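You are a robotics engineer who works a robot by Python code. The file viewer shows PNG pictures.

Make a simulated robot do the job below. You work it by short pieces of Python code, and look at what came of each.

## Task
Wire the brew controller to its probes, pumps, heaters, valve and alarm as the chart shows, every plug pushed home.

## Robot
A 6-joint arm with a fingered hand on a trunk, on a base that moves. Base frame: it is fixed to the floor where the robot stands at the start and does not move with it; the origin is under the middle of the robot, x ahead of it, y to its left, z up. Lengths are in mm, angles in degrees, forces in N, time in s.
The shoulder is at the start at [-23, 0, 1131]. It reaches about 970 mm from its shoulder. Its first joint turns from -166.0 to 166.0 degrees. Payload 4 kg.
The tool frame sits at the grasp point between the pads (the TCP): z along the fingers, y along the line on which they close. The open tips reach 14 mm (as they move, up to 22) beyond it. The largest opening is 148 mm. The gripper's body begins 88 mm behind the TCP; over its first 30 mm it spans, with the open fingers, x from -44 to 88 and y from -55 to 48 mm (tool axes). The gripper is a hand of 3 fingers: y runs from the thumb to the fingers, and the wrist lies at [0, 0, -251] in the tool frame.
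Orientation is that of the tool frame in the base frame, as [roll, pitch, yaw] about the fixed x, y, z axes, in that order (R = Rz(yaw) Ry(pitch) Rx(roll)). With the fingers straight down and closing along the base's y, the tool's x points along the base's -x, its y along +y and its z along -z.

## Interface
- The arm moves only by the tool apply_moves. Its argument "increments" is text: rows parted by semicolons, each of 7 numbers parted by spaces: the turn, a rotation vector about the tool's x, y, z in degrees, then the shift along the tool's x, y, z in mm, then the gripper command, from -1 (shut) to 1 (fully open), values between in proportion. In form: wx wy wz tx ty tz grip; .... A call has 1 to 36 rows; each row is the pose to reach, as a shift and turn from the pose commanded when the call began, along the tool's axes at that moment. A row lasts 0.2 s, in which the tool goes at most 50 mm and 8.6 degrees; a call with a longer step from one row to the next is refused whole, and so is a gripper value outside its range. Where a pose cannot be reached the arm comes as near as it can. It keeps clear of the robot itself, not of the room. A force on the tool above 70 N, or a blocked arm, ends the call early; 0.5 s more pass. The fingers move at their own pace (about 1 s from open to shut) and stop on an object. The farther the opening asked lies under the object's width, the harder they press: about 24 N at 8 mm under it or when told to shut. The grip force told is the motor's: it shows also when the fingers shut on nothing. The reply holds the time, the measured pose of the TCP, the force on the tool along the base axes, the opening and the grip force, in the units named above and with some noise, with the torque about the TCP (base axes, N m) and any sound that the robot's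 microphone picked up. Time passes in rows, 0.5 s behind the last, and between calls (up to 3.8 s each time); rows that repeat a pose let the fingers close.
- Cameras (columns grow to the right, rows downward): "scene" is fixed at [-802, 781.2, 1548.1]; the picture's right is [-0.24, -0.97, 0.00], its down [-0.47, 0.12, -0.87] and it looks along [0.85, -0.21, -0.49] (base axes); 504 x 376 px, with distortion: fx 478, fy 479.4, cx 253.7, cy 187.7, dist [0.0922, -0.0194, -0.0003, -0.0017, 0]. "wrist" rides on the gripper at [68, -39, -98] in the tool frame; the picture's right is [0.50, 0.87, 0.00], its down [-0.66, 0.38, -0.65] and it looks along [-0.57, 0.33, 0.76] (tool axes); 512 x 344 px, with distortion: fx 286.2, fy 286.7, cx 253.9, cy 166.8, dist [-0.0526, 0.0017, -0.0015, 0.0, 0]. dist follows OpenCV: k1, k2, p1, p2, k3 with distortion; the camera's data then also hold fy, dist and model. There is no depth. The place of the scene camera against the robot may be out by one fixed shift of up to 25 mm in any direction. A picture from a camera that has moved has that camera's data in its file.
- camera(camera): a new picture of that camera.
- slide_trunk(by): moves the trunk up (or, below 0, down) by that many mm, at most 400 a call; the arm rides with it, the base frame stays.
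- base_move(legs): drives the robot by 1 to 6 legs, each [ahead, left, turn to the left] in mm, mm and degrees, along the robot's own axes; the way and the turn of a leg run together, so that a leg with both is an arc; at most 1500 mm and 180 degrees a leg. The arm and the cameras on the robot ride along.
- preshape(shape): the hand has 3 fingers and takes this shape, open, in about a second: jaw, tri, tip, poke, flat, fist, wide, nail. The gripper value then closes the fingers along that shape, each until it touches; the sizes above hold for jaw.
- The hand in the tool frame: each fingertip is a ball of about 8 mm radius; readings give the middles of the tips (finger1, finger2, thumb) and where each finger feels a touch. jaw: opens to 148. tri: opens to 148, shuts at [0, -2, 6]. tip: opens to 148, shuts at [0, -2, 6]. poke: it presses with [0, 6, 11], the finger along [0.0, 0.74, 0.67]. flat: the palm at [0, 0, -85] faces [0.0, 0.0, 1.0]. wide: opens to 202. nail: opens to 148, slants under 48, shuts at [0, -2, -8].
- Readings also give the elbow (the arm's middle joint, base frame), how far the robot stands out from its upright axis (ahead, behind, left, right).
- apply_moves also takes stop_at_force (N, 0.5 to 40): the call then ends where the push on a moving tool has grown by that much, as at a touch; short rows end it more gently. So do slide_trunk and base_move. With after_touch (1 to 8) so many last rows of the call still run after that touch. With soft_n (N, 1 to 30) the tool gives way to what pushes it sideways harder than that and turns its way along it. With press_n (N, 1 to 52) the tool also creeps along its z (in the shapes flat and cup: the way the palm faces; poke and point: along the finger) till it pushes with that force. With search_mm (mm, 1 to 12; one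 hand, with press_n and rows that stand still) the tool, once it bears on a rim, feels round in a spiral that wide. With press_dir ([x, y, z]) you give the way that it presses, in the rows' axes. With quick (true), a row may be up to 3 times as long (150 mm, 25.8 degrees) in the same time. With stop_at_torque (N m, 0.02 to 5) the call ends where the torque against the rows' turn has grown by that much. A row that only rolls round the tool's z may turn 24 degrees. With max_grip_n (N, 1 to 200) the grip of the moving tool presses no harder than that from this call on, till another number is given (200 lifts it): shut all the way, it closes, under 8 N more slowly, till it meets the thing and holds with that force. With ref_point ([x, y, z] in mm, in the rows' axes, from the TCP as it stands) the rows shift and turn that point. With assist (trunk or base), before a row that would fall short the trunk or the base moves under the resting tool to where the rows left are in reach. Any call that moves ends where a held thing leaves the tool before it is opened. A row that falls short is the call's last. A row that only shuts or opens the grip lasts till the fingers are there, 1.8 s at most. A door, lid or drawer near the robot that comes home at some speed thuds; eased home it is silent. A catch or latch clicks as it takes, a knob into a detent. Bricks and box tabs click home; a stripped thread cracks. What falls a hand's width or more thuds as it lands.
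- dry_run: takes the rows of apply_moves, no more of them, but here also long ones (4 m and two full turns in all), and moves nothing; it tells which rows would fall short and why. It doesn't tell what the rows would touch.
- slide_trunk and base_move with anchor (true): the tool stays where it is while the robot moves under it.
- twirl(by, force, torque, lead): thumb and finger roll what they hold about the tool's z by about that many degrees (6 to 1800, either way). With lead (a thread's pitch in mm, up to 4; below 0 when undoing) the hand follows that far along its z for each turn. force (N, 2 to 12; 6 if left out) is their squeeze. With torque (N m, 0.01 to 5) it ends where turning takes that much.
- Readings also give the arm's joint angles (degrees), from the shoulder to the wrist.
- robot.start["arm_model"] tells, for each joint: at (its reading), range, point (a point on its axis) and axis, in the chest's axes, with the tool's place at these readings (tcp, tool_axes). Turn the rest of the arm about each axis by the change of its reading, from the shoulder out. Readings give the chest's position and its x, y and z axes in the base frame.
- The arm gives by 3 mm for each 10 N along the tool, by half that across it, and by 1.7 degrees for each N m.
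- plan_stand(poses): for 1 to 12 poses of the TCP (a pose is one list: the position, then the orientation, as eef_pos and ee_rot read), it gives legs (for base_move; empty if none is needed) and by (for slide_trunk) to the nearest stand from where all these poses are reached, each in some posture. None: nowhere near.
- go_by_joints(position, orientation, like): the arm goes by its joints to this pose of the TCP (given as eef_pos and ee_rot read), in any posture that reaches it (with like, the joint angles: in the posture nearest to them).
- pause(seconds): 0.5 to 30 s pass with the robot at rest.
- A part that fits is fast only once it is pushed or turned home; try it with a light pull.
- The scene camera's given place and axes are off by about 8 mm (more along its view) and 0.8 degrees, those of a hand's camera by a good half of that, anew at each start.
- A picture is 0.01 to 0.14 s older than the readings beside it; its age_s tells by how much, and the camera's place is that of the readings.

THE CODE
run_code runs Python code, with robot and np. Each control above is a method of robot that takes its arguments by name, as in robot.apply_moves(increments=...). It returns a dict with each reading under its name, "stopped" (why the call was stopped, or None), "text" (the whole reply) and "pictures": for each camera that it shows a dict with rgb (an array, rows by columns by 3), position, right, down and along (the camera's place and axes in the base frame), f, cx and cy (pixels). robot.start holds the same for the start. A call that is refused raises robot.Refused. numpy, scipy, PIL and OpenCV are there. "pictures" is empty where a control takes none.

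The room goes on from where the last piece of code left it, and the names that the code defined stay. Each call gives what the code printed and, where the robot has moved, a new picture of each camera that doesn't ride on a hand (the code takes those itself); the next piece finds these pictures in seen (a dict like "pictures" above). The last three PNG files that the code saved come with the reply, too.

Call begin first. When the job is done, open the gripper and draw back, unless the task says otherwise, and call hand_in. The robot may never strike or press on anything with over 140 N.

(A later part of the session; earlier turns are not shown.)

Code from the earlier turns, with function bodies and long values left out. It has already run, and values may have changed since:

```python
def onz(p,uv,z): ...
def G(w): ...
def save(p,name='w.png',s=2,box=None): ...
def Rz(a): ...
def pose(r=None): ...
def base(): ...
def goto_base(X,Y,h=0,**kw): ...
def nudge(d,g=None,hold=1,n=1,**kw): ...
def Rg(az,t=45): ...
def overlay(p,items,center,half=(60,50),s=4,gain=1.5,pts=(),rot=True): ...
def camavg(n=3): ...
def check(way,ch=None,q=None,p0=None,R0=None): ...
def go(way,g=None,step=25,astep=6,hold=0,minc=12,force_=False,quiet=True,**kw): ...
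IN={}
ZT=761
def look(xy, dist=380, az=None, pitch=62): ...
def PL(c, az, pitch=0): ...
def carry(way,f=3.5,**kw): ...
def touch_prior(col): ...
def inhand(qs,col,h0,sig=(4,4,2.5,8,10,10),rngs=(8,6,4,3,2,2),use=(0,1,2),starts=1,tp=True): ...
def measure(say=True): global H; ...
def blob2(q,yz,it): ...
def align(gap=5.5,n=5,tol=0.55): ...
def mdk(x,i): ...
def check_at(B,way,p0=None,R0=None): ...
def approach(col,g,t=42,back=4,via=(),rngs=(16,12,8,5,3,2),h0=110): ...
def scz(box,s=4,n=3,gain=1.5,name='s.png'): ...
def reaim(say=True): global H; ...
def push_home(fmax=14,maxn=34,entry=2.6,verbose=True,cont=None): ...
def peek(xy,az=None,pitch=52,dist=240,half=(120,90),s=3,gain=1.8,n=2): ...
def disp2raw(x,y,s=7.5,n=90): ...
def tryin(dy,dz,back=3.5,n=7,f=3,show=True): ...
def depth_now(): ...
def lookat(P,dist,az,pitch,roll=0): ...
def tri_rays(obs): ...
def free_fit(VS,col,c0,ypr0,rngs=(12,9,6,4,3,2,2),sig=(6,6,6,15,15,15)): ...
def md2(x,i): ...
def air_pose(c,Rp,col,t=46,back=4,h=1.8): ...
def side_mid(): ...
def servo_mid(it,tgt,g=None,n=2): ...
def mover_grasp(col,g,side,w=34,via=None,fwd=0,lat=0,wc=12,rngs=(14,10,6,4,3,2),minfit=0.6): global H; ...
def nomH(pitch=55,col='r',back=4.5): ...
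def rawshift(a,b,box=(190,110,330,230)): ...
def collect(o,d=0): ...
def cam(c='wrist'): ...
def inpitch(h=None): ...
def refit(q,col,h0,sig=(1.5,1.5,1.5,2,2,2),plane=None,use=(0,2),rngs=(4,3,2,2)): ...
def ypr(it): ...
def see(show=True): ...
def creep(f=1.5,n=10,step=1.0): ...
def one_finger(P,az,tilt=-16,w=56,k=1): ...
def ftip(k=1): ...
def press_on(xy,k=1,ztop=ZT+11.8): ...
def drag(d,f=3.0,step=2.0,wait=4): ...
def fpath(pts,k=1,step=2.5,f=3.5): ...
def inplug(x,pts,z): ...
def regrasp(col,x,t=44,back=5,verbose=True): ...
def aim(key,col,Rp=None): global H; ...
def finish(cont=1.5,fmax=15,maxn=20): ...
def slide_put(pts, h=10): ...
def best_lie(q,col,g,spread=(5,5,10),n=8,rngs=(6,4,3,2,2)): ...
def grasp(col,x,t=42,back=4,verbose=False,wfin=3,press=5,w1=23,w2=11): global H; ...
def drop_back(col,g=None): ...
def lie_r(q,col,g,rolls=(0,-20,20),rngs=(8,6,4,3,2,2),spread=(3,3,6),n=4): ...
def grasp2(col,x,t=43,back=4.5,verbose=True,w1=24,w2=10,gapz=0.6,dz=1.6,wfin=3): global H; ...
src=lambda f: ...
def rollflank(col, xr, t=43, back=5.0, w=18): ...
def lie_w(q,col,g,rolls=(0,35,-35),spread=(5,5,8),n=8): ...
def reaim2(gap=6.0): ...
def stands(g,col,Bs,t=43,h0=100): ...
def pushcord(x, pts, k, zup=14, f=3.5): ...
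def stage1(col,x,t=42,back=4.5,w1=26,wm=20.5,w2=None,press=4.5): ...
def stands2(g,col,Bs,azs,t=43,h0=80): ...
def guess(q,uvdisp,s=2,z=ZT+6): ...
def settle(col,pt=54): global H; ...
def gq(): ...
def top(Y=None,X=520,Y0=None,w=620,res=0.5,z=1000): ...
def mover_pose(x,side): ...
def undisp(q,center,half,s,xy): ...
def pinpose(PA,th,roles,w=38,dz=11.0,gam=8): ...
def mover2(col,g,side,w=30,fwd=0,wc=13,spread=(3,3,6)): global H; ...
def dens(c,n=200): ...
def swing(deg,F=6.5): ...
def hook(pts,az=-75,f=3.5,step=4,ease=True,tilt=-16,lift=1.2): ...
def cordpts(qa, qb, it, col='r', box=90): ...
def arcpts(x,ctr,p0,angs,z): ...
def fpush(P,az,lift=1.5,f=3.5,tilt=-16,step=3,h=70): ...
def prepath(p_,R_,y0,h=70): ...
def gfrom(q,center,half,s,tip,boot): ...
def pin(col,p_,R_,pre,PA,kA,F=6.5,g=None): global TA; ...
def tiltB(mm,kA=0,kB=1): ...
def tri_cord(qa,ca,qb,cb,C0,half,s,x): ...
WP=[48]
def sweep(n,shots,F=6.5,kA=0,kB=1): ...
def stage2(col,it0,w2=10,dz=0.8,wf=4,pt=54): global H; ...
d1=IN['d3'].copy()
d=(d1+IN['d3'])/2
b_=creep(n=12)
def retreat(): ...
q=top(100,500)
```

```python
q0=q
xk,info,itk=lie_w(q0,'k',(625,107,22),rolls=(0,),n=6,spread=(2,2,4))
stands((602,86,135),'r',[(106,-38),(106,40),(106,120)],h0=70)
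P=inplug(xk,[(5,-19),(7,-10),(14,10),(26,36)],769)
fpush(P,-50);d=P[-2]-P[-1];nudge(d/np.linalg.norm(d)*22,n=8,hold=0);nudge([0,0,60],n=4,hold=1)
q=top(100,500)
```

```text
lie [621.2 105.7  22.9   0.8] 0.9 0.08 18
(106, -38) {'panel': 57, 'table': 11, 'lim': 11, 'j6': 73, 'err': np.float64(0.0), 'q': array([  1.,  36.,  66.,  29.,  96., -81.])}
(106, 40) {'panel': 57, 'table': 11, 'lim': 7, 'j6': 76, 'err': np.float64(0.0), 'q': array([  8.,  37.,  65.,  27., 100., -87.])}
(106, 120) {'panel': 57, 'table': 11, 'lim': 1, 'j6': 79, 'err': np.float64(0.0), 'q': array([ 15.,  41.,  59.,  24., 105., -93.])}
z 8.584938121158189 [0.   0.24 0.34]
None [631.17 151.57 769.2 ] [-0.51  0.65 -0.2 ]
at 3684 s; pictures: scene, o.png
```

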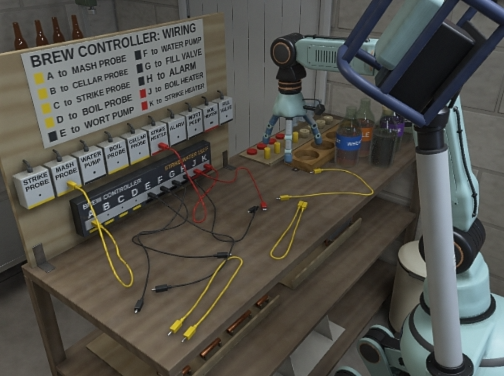

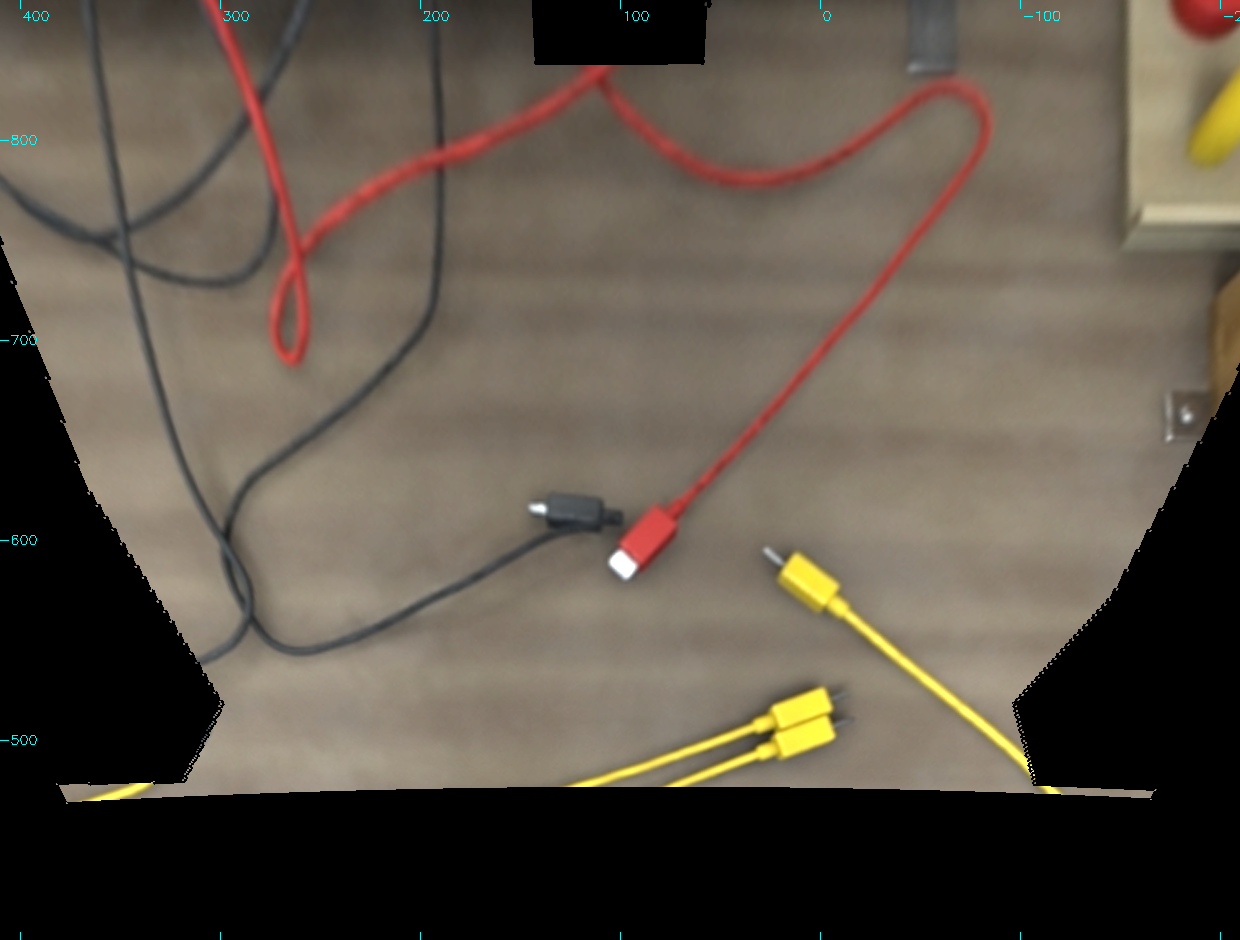

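```python
go([((540,60,980),Rg(30,10))],g=G(70),step=35)
goto_base(107,-38)
x,a=approach('r',(601,86,135),t=42,back=5,via=[((590,50,930),Rg(80,15)),((600,70,890),Rg(120,30))],h0=70)
q=camavg(3);xr,info,itr=lie_w(q,'r',x,rolls=(0,30,-30),spread=(1,1,2),n=2)
save(np.vstack([a,np.pad(overlay(q,[itr],itr[1],(256,150),2,gain=1.6),((0,0),(0,a.shape[1]-1024),(0,0)))]),s=1)
```

```text
base [105.72 -36.24   0.35]
far [599.81  86.39 136.63] 1.0 0.01
near [600.56  85.82 136.89] 1.0 0.04
lie [600.6  85.7 137.   -1. ] 1.0 0.04 58
at 3696 s; pictures: scene, w.png
```

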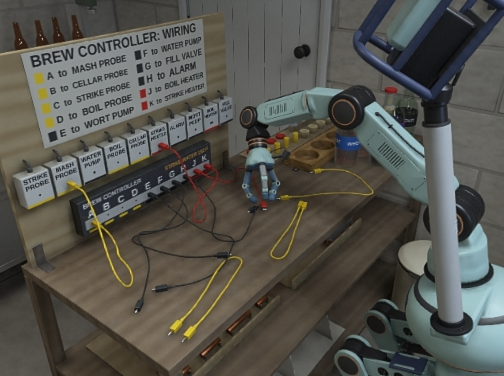

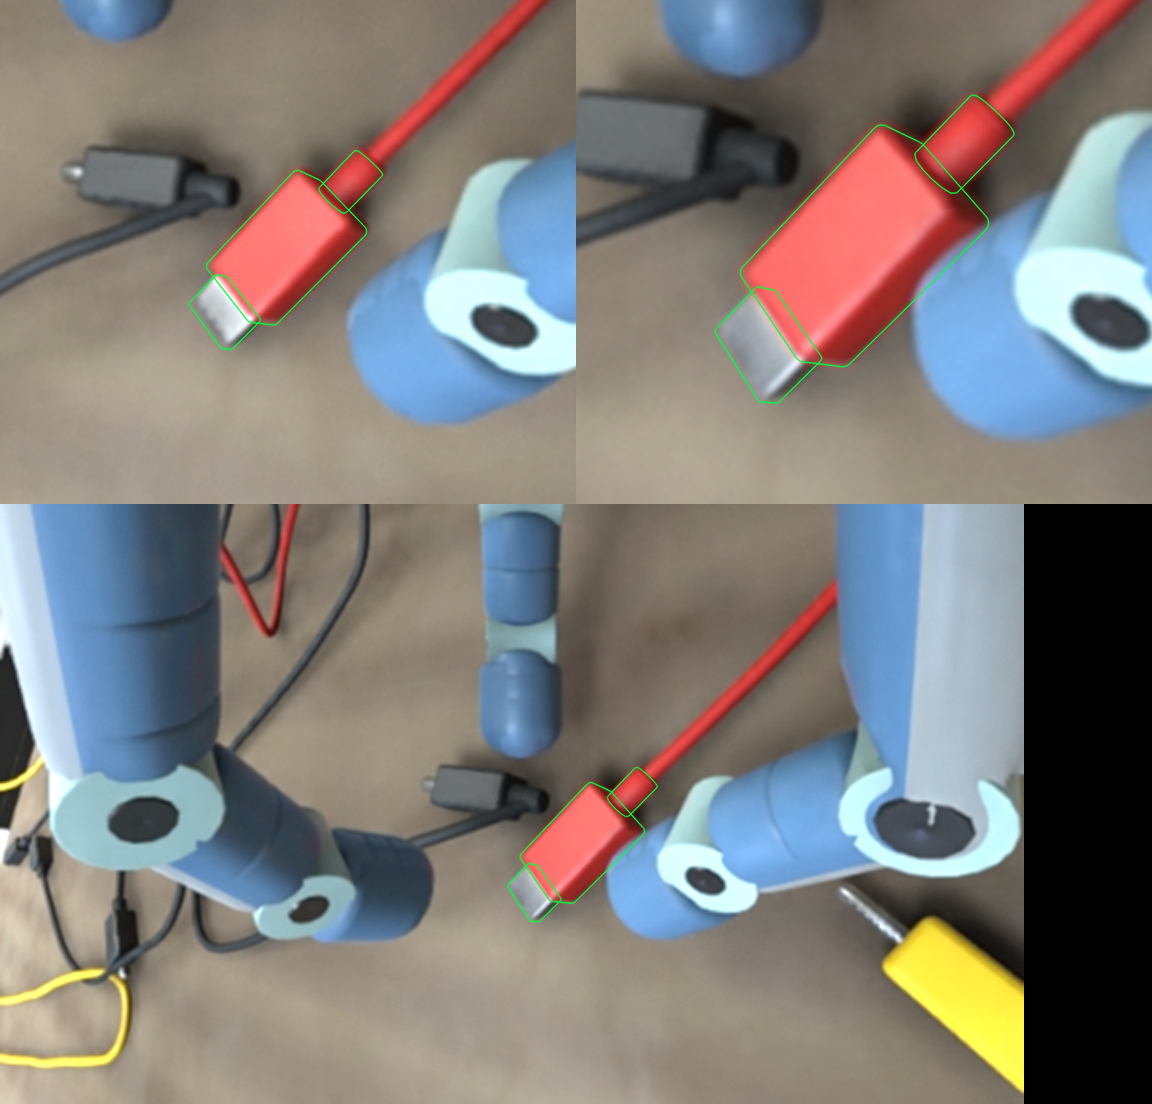

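```python
P=onz(q,undisp(q,itr[1],(256,150),2,(540,297)),ZT+6);d=Rz(xr[2]).T@(P-itr[1]);print(d, np.hypot(d[0]+9,d[1]+19.5))
if np.hypot(d[0]+9,d[1]+19.5)>10.5:
    it0=stage1('r',xr,back=5);q=camavg(2);a0=overlay(q,[it0],it0[1],(56,56),5,gain=1.6);a=stage2('r',it0);save(np.hstack([a0,a]),s=1)
```

```text
[  1.66 -17.68  -0.01] 10.814260610165423
  tips [array([14.3,  0.6, 25.9]), array([-10.9, -19.8,   2.9]), array([-12.1,  19.4,   3.9])] touch [None, None, array([-9.4, 18.6, -6.8])] F [0.28 0.04 0.8 ] w 29.6 0.1
  tips [array([12.9, -0.8, 22.8]), array([ -9.4, -18.4,   2.7]), array([-9.8, 16.1,  4.4])] touch [None, None, array([-7. , 15. , -6.5])] F [ 0.18 -1.27  4.38] w 24.0 0.0
  tips [array([-1.5, -0.5, 16.2]), array([ -7.1, -14.8,   3.9]), array([-9. , 12.2,  3.8])] touch [None, array([-7.6, -9.3,  4.2]), array([-7.2,  7.1,  0.9])] F [ 0.15 -0.2   1.7 ] w 16.2 4.3
grip: sep 27.0 D 14.0 w 16.2 F 4.3 [False, True, True]
  tips [array([-5. , -1.3, 14. ]), array([ -7.3, -14.5,   4. ]), array([-9. , 12.3,  4.1])] touch [array([-2.5, -0.3,  6. ]), array([-8.6, -8.9,  4.1]), array([-7.6,  6.3,  3.7])] F [0.51 0.09 2.33] w 15.2 15.4
grip: sep 26.8 D 10.5 w 15.2 F 15.4 [True, True, True]
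grip: sep 26.8 D 11.5 w 15.1 F 7.9 [False, True, True]
grip: sep 26.1 D 10.1 w 15.2 F 17.1 [True, True, True]
GOOD
  try 51 pitch 49.8 [-0.3  1.   0.4  0.1 -1.2  1.7] 0.76 0.15 36
  try 58 pitch 51.6 [ 0.1  0.8  1.1  1.  -6.4  0.9] 0.75 0.12 35
  try 64 pitch 55.6 [ 0.3  0.7  1.5  2.8 -8.4 -1. ] 0.79 0.19 34
pitch 55.6
  tips [array([-11.3,   0.4,  13.6]), array([ -8.9, -12.8,   3. ]), array([-11.4,  13.2,   3.4])] touch [array([-6.7,  3.1,  6. ]), array([-9.7, -7.7,  3.9]), array([-10.3,   8.4,   3.7])] F [ 0.38  0.07 -0.05] w 14.6 16.2
at 3712 s; pictures: scene, w.png
```

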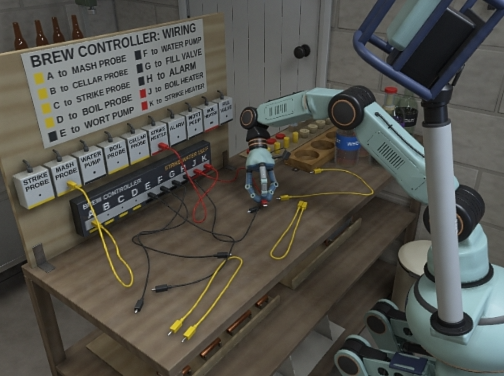

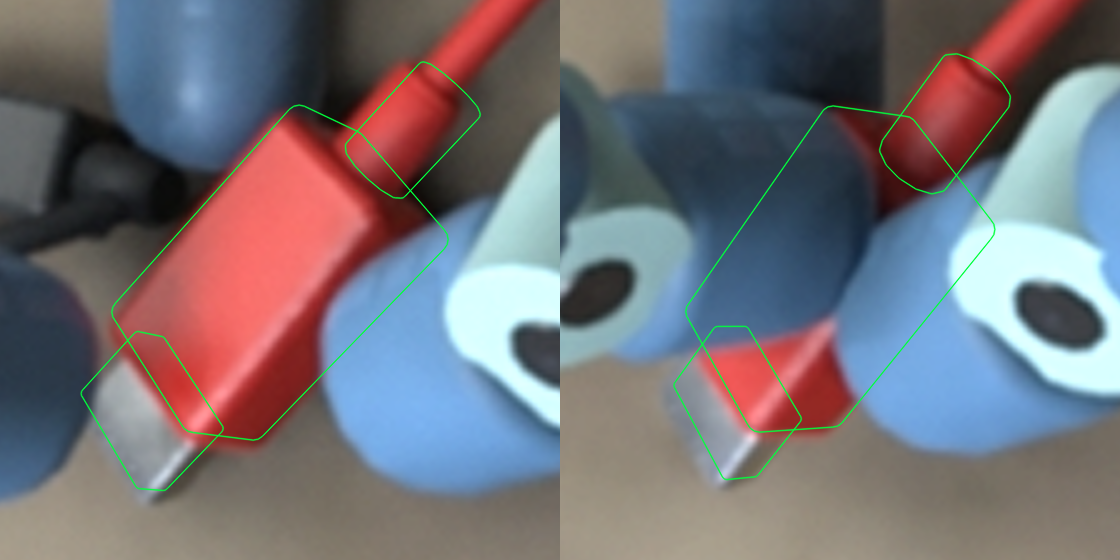

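```python
q=camavg(3);H,info,it=inhand(q,'r',nomH(50,'r'),sig=(2.5,1.5,1.5,4,4,4),rngs=(6,5,4,3,2,2),starts=3);print(inpitch(),info['inl'])
carry([PL((600,80,815),130,15),PL((600,65,830),95,25),PL((615,45,845),55,25)],quiet=False);gq()
goto_base(70,215,anchor=True);gq()
carry([PL((650,35,870),20,25),PL((690,35,915),0,18)],quiet=False);gq()
scz((160,120,330,250),s=5)
```

```text
48.87498066666045 0.74
{'air': 279, 'amber': 431, 'stout': 532, 'pale': 330, 'wheat': 237, 'panel': 70, 'table': 40, 'lim': 20, 'j6': 47, 'err': np.float64(0.0), 'q': array([  0.,   2., 103.,  25.,  48.,  -8.])}
grip: sep 25.0 D 10.0 w 15.9 F 17.2 [True, True, True]
base [ 69.13 212.49   0.05]
grip: sep 24.8 D 9.7 w 15.9 F 17.2 [True, True, True]
{'air': 301, 'amber': 442, 'stout': 550, 'pale': 346, 'wheat': 252, 'panel': 146, 'table': 103, 'lim': 49, 'j6': 45, 'err': np.float64(0.0), 'q': array([22., 11., 81., 19., 46., 32.])}
grip: sep 24.8 D 9.5 w 16.1 F 16.7 [True, True, True]
at 3729 s; pictures: scene, s.png
```

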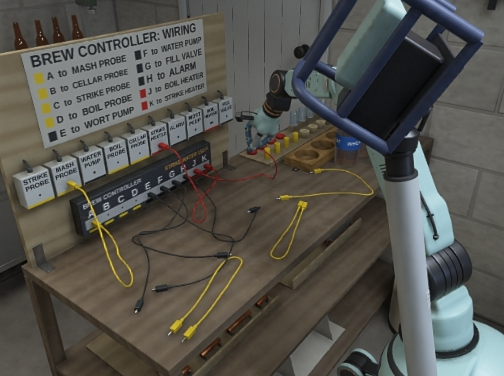

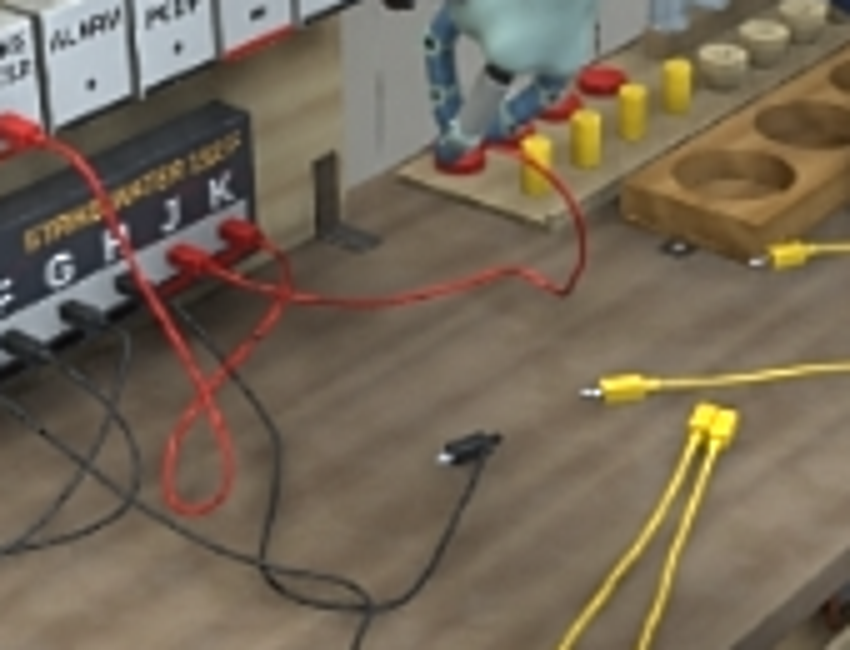

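```python
carry([PL((740,37,955),0,8),PL((780,37,975),0,0)]);gq()
a=aim('BOIL HEATER','r');b_=creep(n=12);gq();save(np.vstack([np.pad(a,((0,0),(0,b_.shape[1]-a.shape[1]),(0,0))),b_]),s=1)
```

```text
grip: sep 24.8 D 9.0 w 15.9 F 16.7 [True, True, True]
refit [ 0.5 -1.  -0.3  0.1 -0.7 -0.5] 1.0 pitch 48.2
hole [ 37.06 964.99] map [ 36.8  965.13]
hole [ 37.06 964.88] tip->hole [ 8.42 -0.44  1.33]
hole [ 37.32 965.49] tip->hole [5.64 0.29 0.3 ]
steps 8 F [-1.7  -0.38  0.16] model tip [851.68  36.93 965.64]
grip: sep 24.8 D 9.9 w 16.0 F 16.6 [True, True, True]
at 3752 s; pictures: scene, w.png
```

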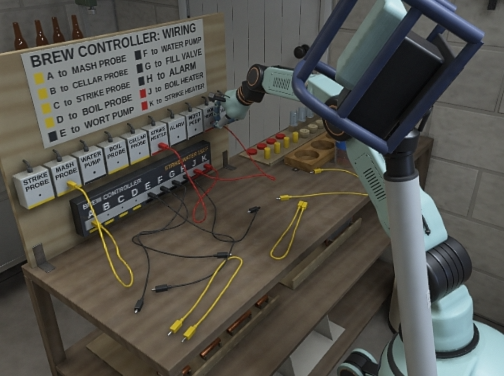

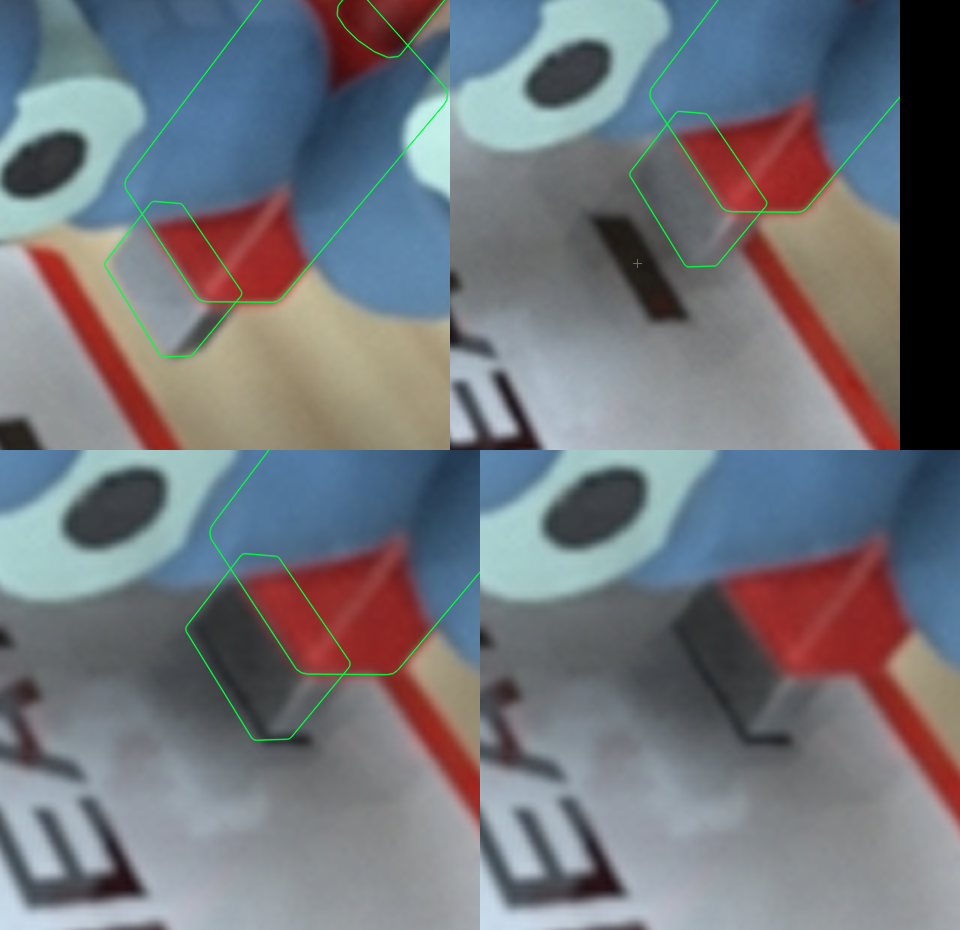

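```python
nudge([-1.2,0,0],hold=1);nudge([0,0.6,0],hold=1);b_=creep(f=3.0,n=5);gq();save(b_,s=1)
```

```text
steps 3 F [-3.04  0.32  0.69] model tip [853.59  36.59 966.07]
grip: sep 24.8 D 8.6 w 16.1 F 24.3 [True, True, True]
at 3759 s; pictures: scene, w.png
```

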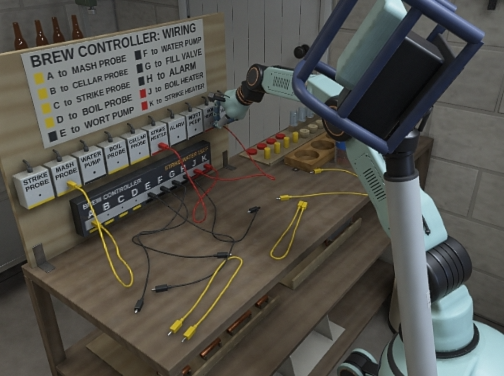

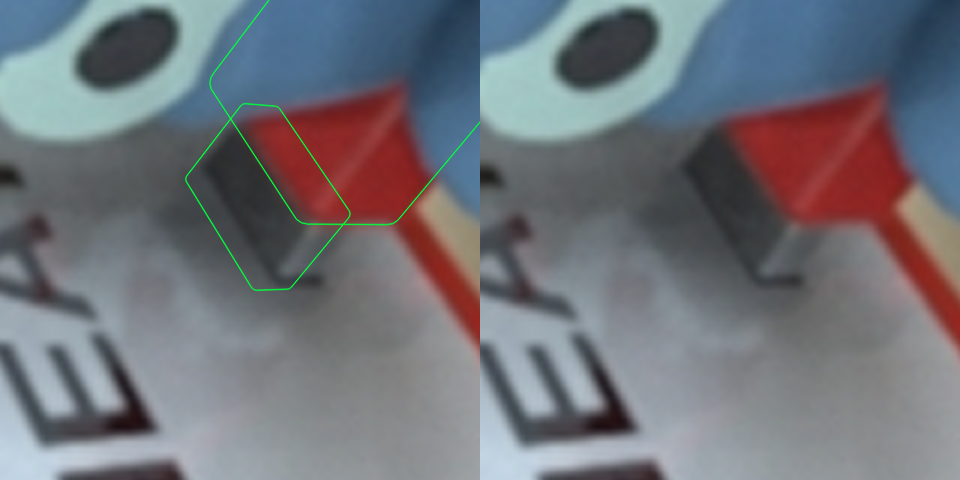

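```python
finish(2.5,fmax=14);print(IN['ok'])
```

```text
1.9 F[-4.3 -0.7  0.7] M[-25.   1.] 
 2.5 F[-5.6  0.5  0.8] M[-24. -22.] 
 3.6 F[-6.5  0.4  1.4] M[-38.  14.] 
 6.1 F[-8.6  0.2  1.8] M[-13.  44.] 
 5.8 F[-10.6   1.7   1.7] M[-51. -19.] 
 7.7 F[-8.1  0.9  1.6] M[ -5. -13.] 
 8.4 F[-8.2  0.6  1.7] M[ -0. -25.] 
 9.5 F[-9.7  0.6  1.7] M[-12. -50.] 
 9.9 F[-12.4   0.6   1.7] M[-17. -49.]  gap 0.0 (0.96)
10.1 F[-13.5  -0.9   2.1] M[-9. 30.]  gap -0.1 (0.96)
gap -0.07313652553466454 0.96 [ 1.5 -1.9 -0. ] [-13.55  -0.84   1.75]
opened [-0.02 -0.26  0.22] [[32.1, 17.6, -3.6], None, None]
gap -0.6 [ 37.09 963.38   1.12  -3.27  -4.04] hole [ 37.69 964.97] 3.8 0.97 0.04 0.36
True
at 3785 s; pictures: scene, w.png
```

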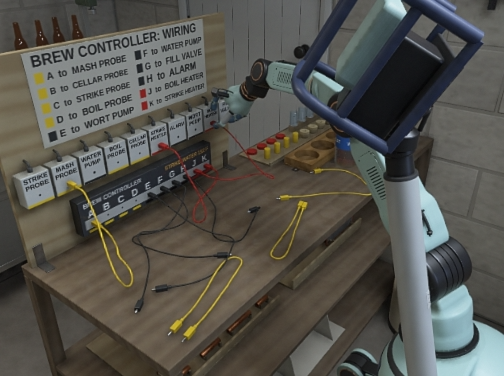

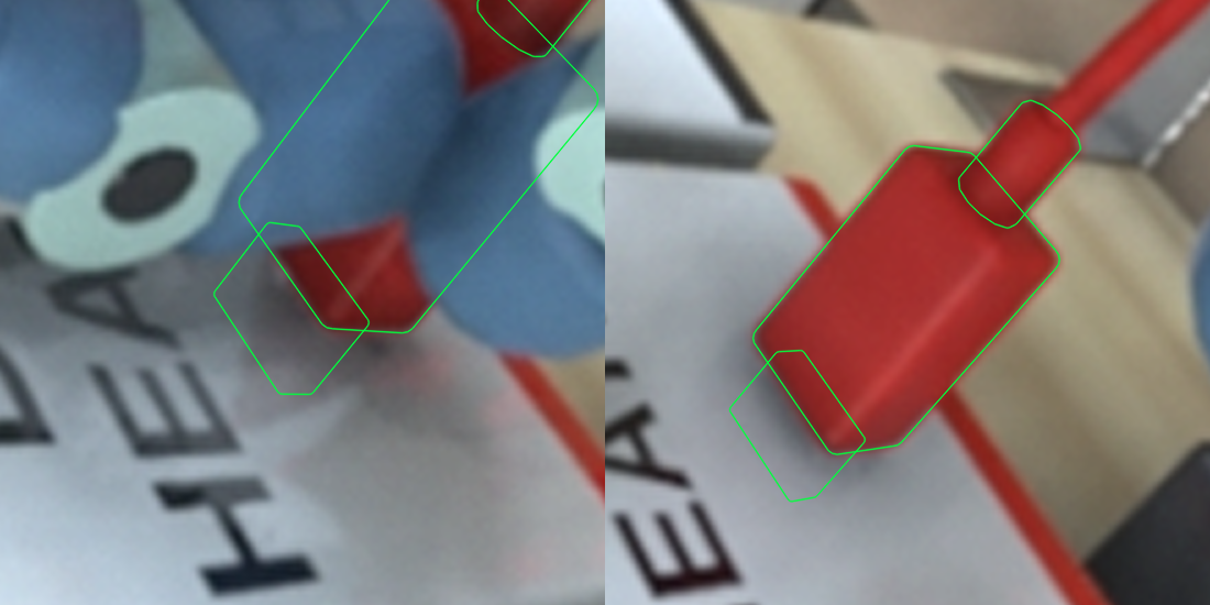

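```python
retreat();q=top(150,490)
VS=[];ims=[];C0=(614,122,770)
for az_,pit in ((0,50),(-65,48)):
    p_,R_=look(C0[:2],220,az_,pit)
    go([(p_,R_)],g=1,step=25,astep=8,hold=3,stop_at_force=4);q=camavg(3);VS.append(q);ims.append(overlay(q,[],C0,(100,100),3,gain=1.8))
save(np.hstack(ims),s=1)
```

```text
at 3805 s; pictures: scene, o.png, w.png
```

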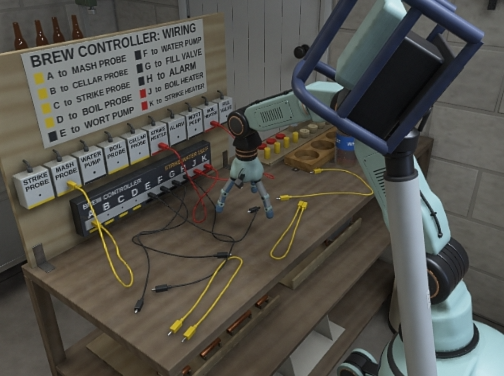

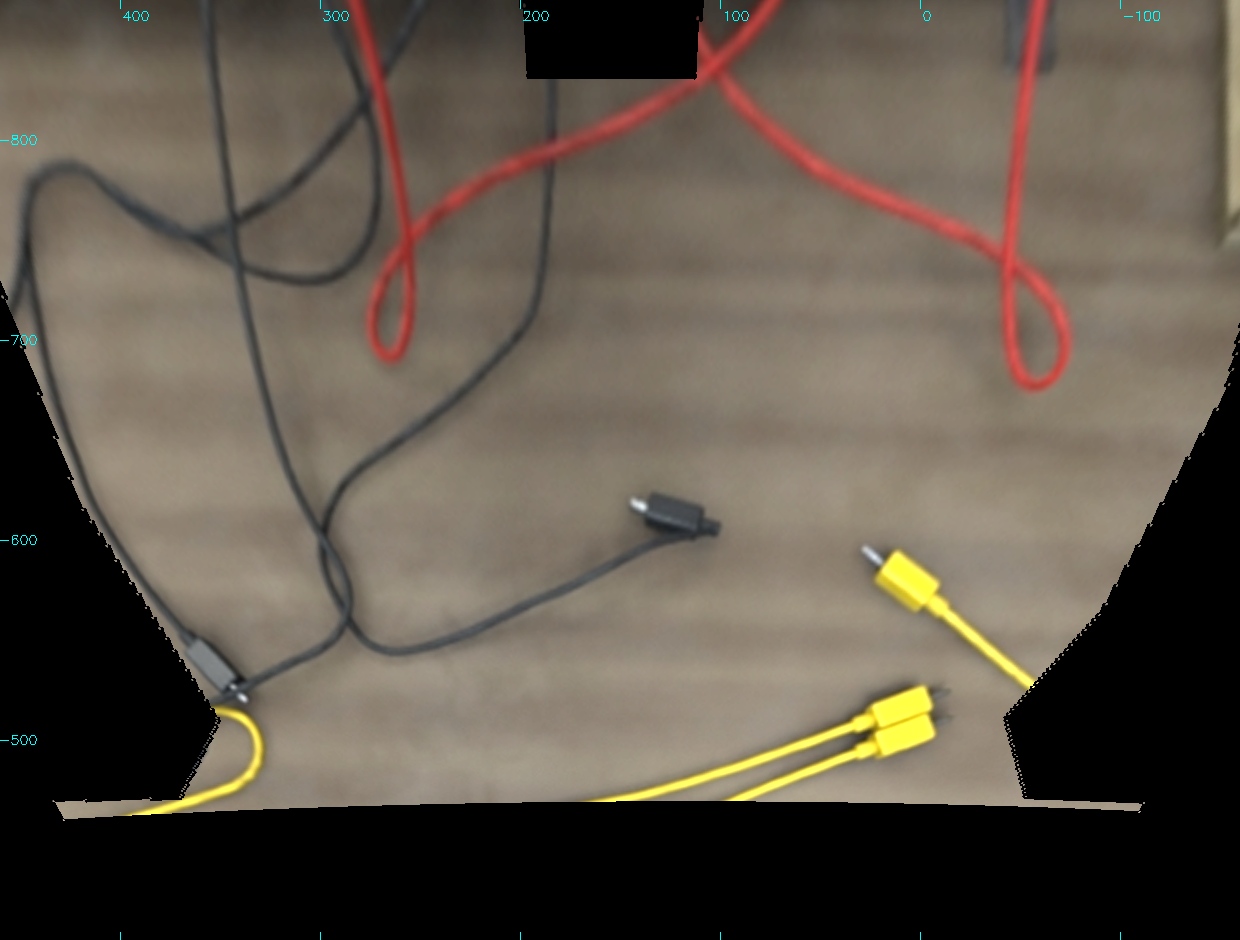

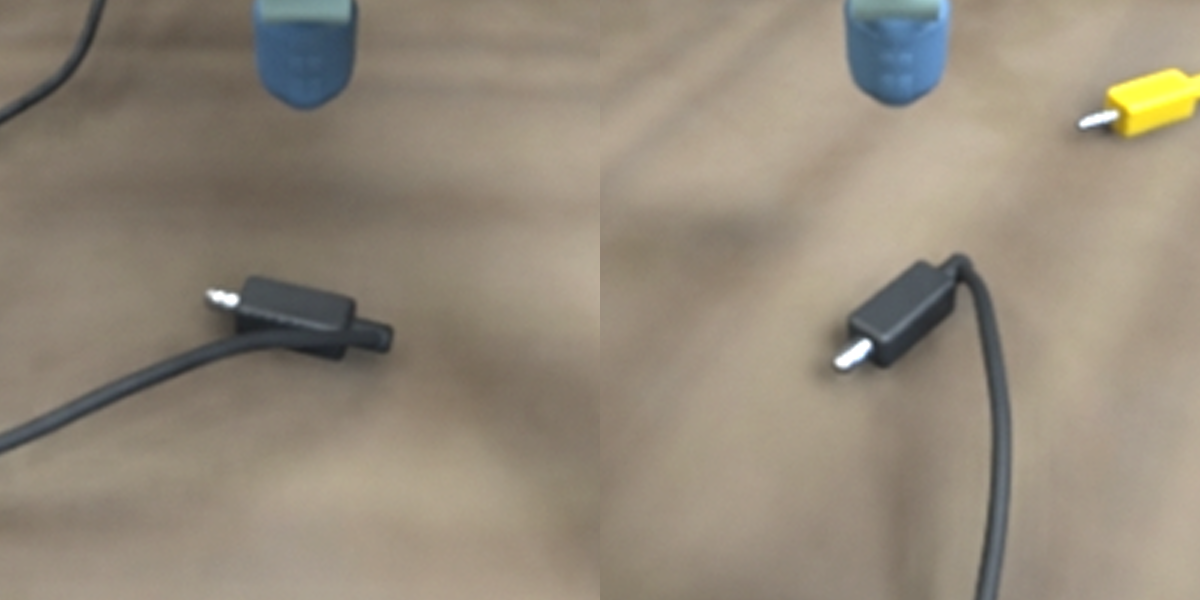

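```python
g=gfrom(VS[0],C0,(100,100),3,(207,296),(392,340));print(g)
xs=[lie_w(q_,'k',g,rolls=(0,),n=6,spread=(2,2,4))[0] for q_ in VS];xr=np.mean(xs,0);az=xr[2]
WP[0]=44;kw=dict(w=44,dz=11,gam=6);PA=np.r_[xr[:2]+(Rz(az)@[3,-1,0])[:2],ZT+19.8]
roles=(1,2,0);p_,R_=pinpose(PA,az+12,roles,**kw);yaw,pre=prepath(p_,R_,-65,h=80)
print(yaw,check(pre+[pinpose(PA,az+t,roles,**kw) for t in range(12,215,25)]))
save(pin('k',p_,R_,pre,PA,1,g=xr[:3]),s=1.2)
```

```text
[609.93 121.81  73.08]
lie [609.1 122.4  74.4  -6.9] 0.94 0.03 49
lie [611.7 124.3  73.2  -3.5] 0.98 0.05 40
-124.37245387932633 {'air': 371, 'amber': 495, 'stout': 609, 'pale': 386, 'wheat': 283, 'panel': 137, 'table': 26, 'lim': 15, 'j6': 39, 'err': np.float64(0.3), 'q': array([  17.,   29.,   70.,   11.,   80., -156.])}
lie [613.2 124.   73.2   3. ] 0.95 0.21 44
  tips [array([ 38.7, -38.2,  16.2]), array([ 2.9,  0.7, 14.9]), array([52.9, 10.6,  2.8])] touch [None, array([3.9, 2.6, 4.8]), None] F [-0.14 -0.04  7.24] w 43.9 0.1
at 3822 s; pictures: scene, w.png
```

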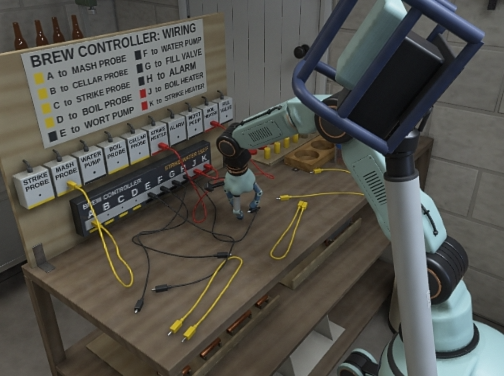

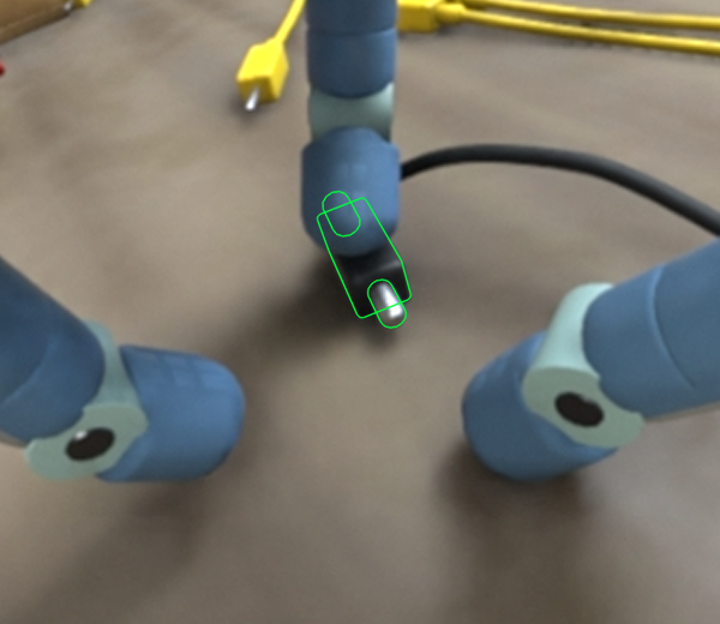

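```python
save(sweep(14,(6,10,13),kA=1,kB=2),s=1)
```

```text
0 [616.3 127.6 781.3] [610.  178.3 769.9] [-0.2 -0.6  4.8] [False, True, False]
1 [615.  127.  782.7] [598.1 174.  769.7] [-0.3 -0.1  6.8] [False, True, False]
2 [616.4 126.2 781.8] [589.7 169.2 770.2] [0.7 1.5 8.3] [False, True, False]
3 [614.7 124.3 781.5] [579.  163.2 769.7] [0.4 1.1 4.8] [False, True, False]
4 [613.8 126.3 781.9] [572.7 155.6 769.7] [0.  0.2 3.7] [False, True, False]
5 [615.9 126.5 781.2] [569.9 146.3 769.1] [-0.2 -1.6  8.8] [False, True, False]
6 [614.1 127.4 780.1] [565.  137.4 768.1] [-0.5 -0.2  5.7] [False, True, False]
7 [614.  127.4 779.9] [564.1 125.4 768.1] [-0.1  0.1  6.1] [False, True, True]
8 [614.4 126.5 780.1] [565.2 115.3 767.7] [-0.8  0.8  7.2] [False, True, False]
9 [614.7 125.3 781.6] [569.9 105.  769.5] [-1.6 -0.   7.7] [False, True, False]
10 [614.9 125.1 781.4] [574.9  96.  769.8] [-1.7 -0.6  6.8] [False, True, False]
11 [615.3 126.3 780.6] [581.9  89.8 768.9] [-0.1 -0.7  7.6] [False, True, False]
12 [613.5 125.6 781.3] [589.9  83.  769.9] [-1.   0.4  6.1] [False, True, False]
13 [614.5 126.  780.5] [599.7  78.2 768.8] [-1.5 -0.3  4.4] [False, True, True]
at 3839 s; pictures: scene, w.png
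```

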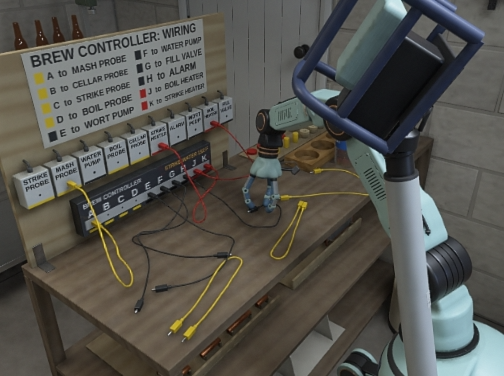

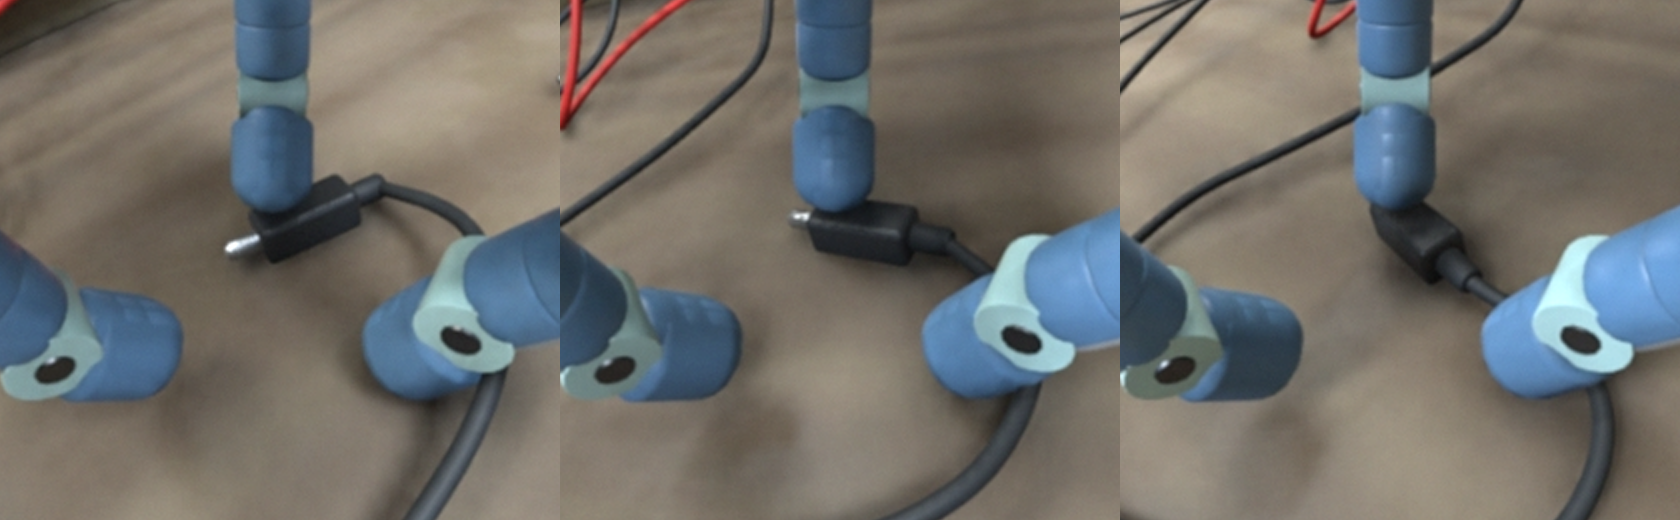

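```python
swing(12);ims=[]
for i in range(5): swing(-12)
q=camavg(1);ims.append(overlay(q,[],q['tcp'],(140,130),2,gain=1.6))
nudge([0,0,4],n=4,hold=2);q=camavg(1);ims.append(overlay(q,[],q['tcp'],(140,130),2,gain=1.6))
nudge([0,0,60],n=5,hold=1);save(np.hstack(ims),s=1);q=top(150,490)
```

```text
at 3851 s; pictures: scene, w.png, o.png
```

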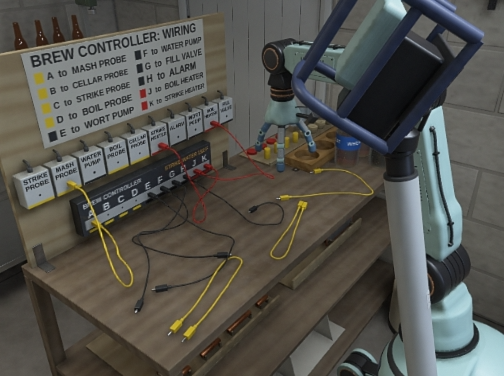

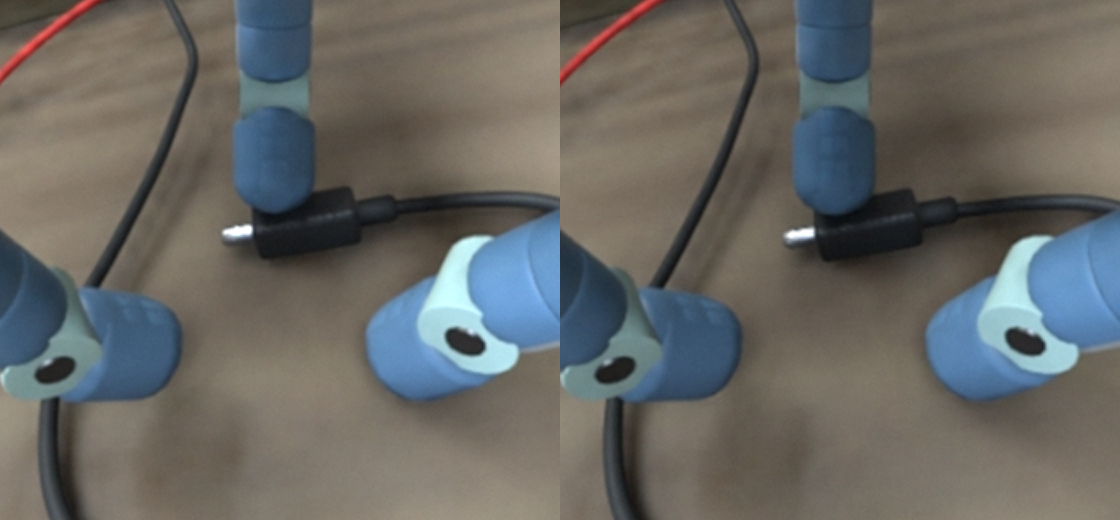

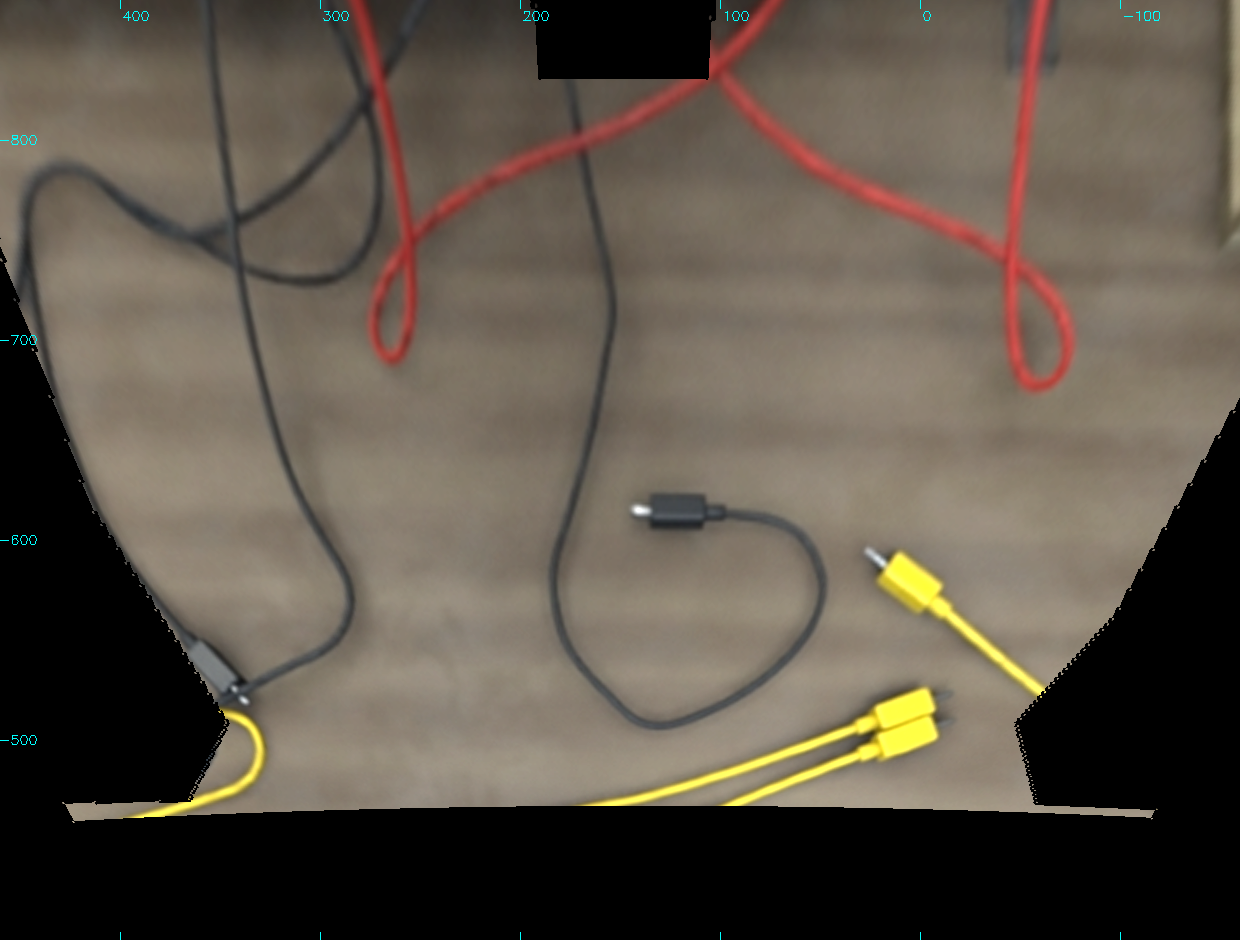

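```python
stands((613,121,90),'k',[tuple(base()[:2]),(70,10)],h0=80)
go([((540,130,980),Rg(30,10))],g=G(70),step=35)
goto_base(70,10)
x,a=approach('k',(613,121,90),t=42,back=5.5,via=[((590,110,930),Rg(65,22))],h0=80)
q=camavg(3);xr,info,itr=lie_w(q,'k',x,rolls=(0,30,-30),spread=(1,1,2),n=2)
save(np.vstack([a,np.pad(overlay(q,[itr],itr[1],(256,150),2,gain=1.6),((0,0),(0,a.shape[1]-1024),(0,0)))]),s=1)
```

```text
(np.float64(69.1271251158842), np.float64(212.4944483350398)) {'panel': 171, 'table': 11, 'lim': 20, 'j6': 70, 'err': np.float64(0.0), 'q': array([ 28.,  35.,  72.,  44.,  87., -71.])}
(70, 10) {'panel': 171, 'table': 11, 'lim': 26, 'j6': 63, 'err': np.float64(0.0), 'q': array([  8.,  25.,  88.,  49.,  69., -62.])}
base [72.62 11.28  0.15]
far [613.5  121.55  89.  ] 1.0 0.04
near [614.43 122.57  89.33] 1.0 0.06
lie [614.3 122.4  89.4  -2.7] 1.0 0.05 72
at 3862 s; pictures: scene, w.png
```

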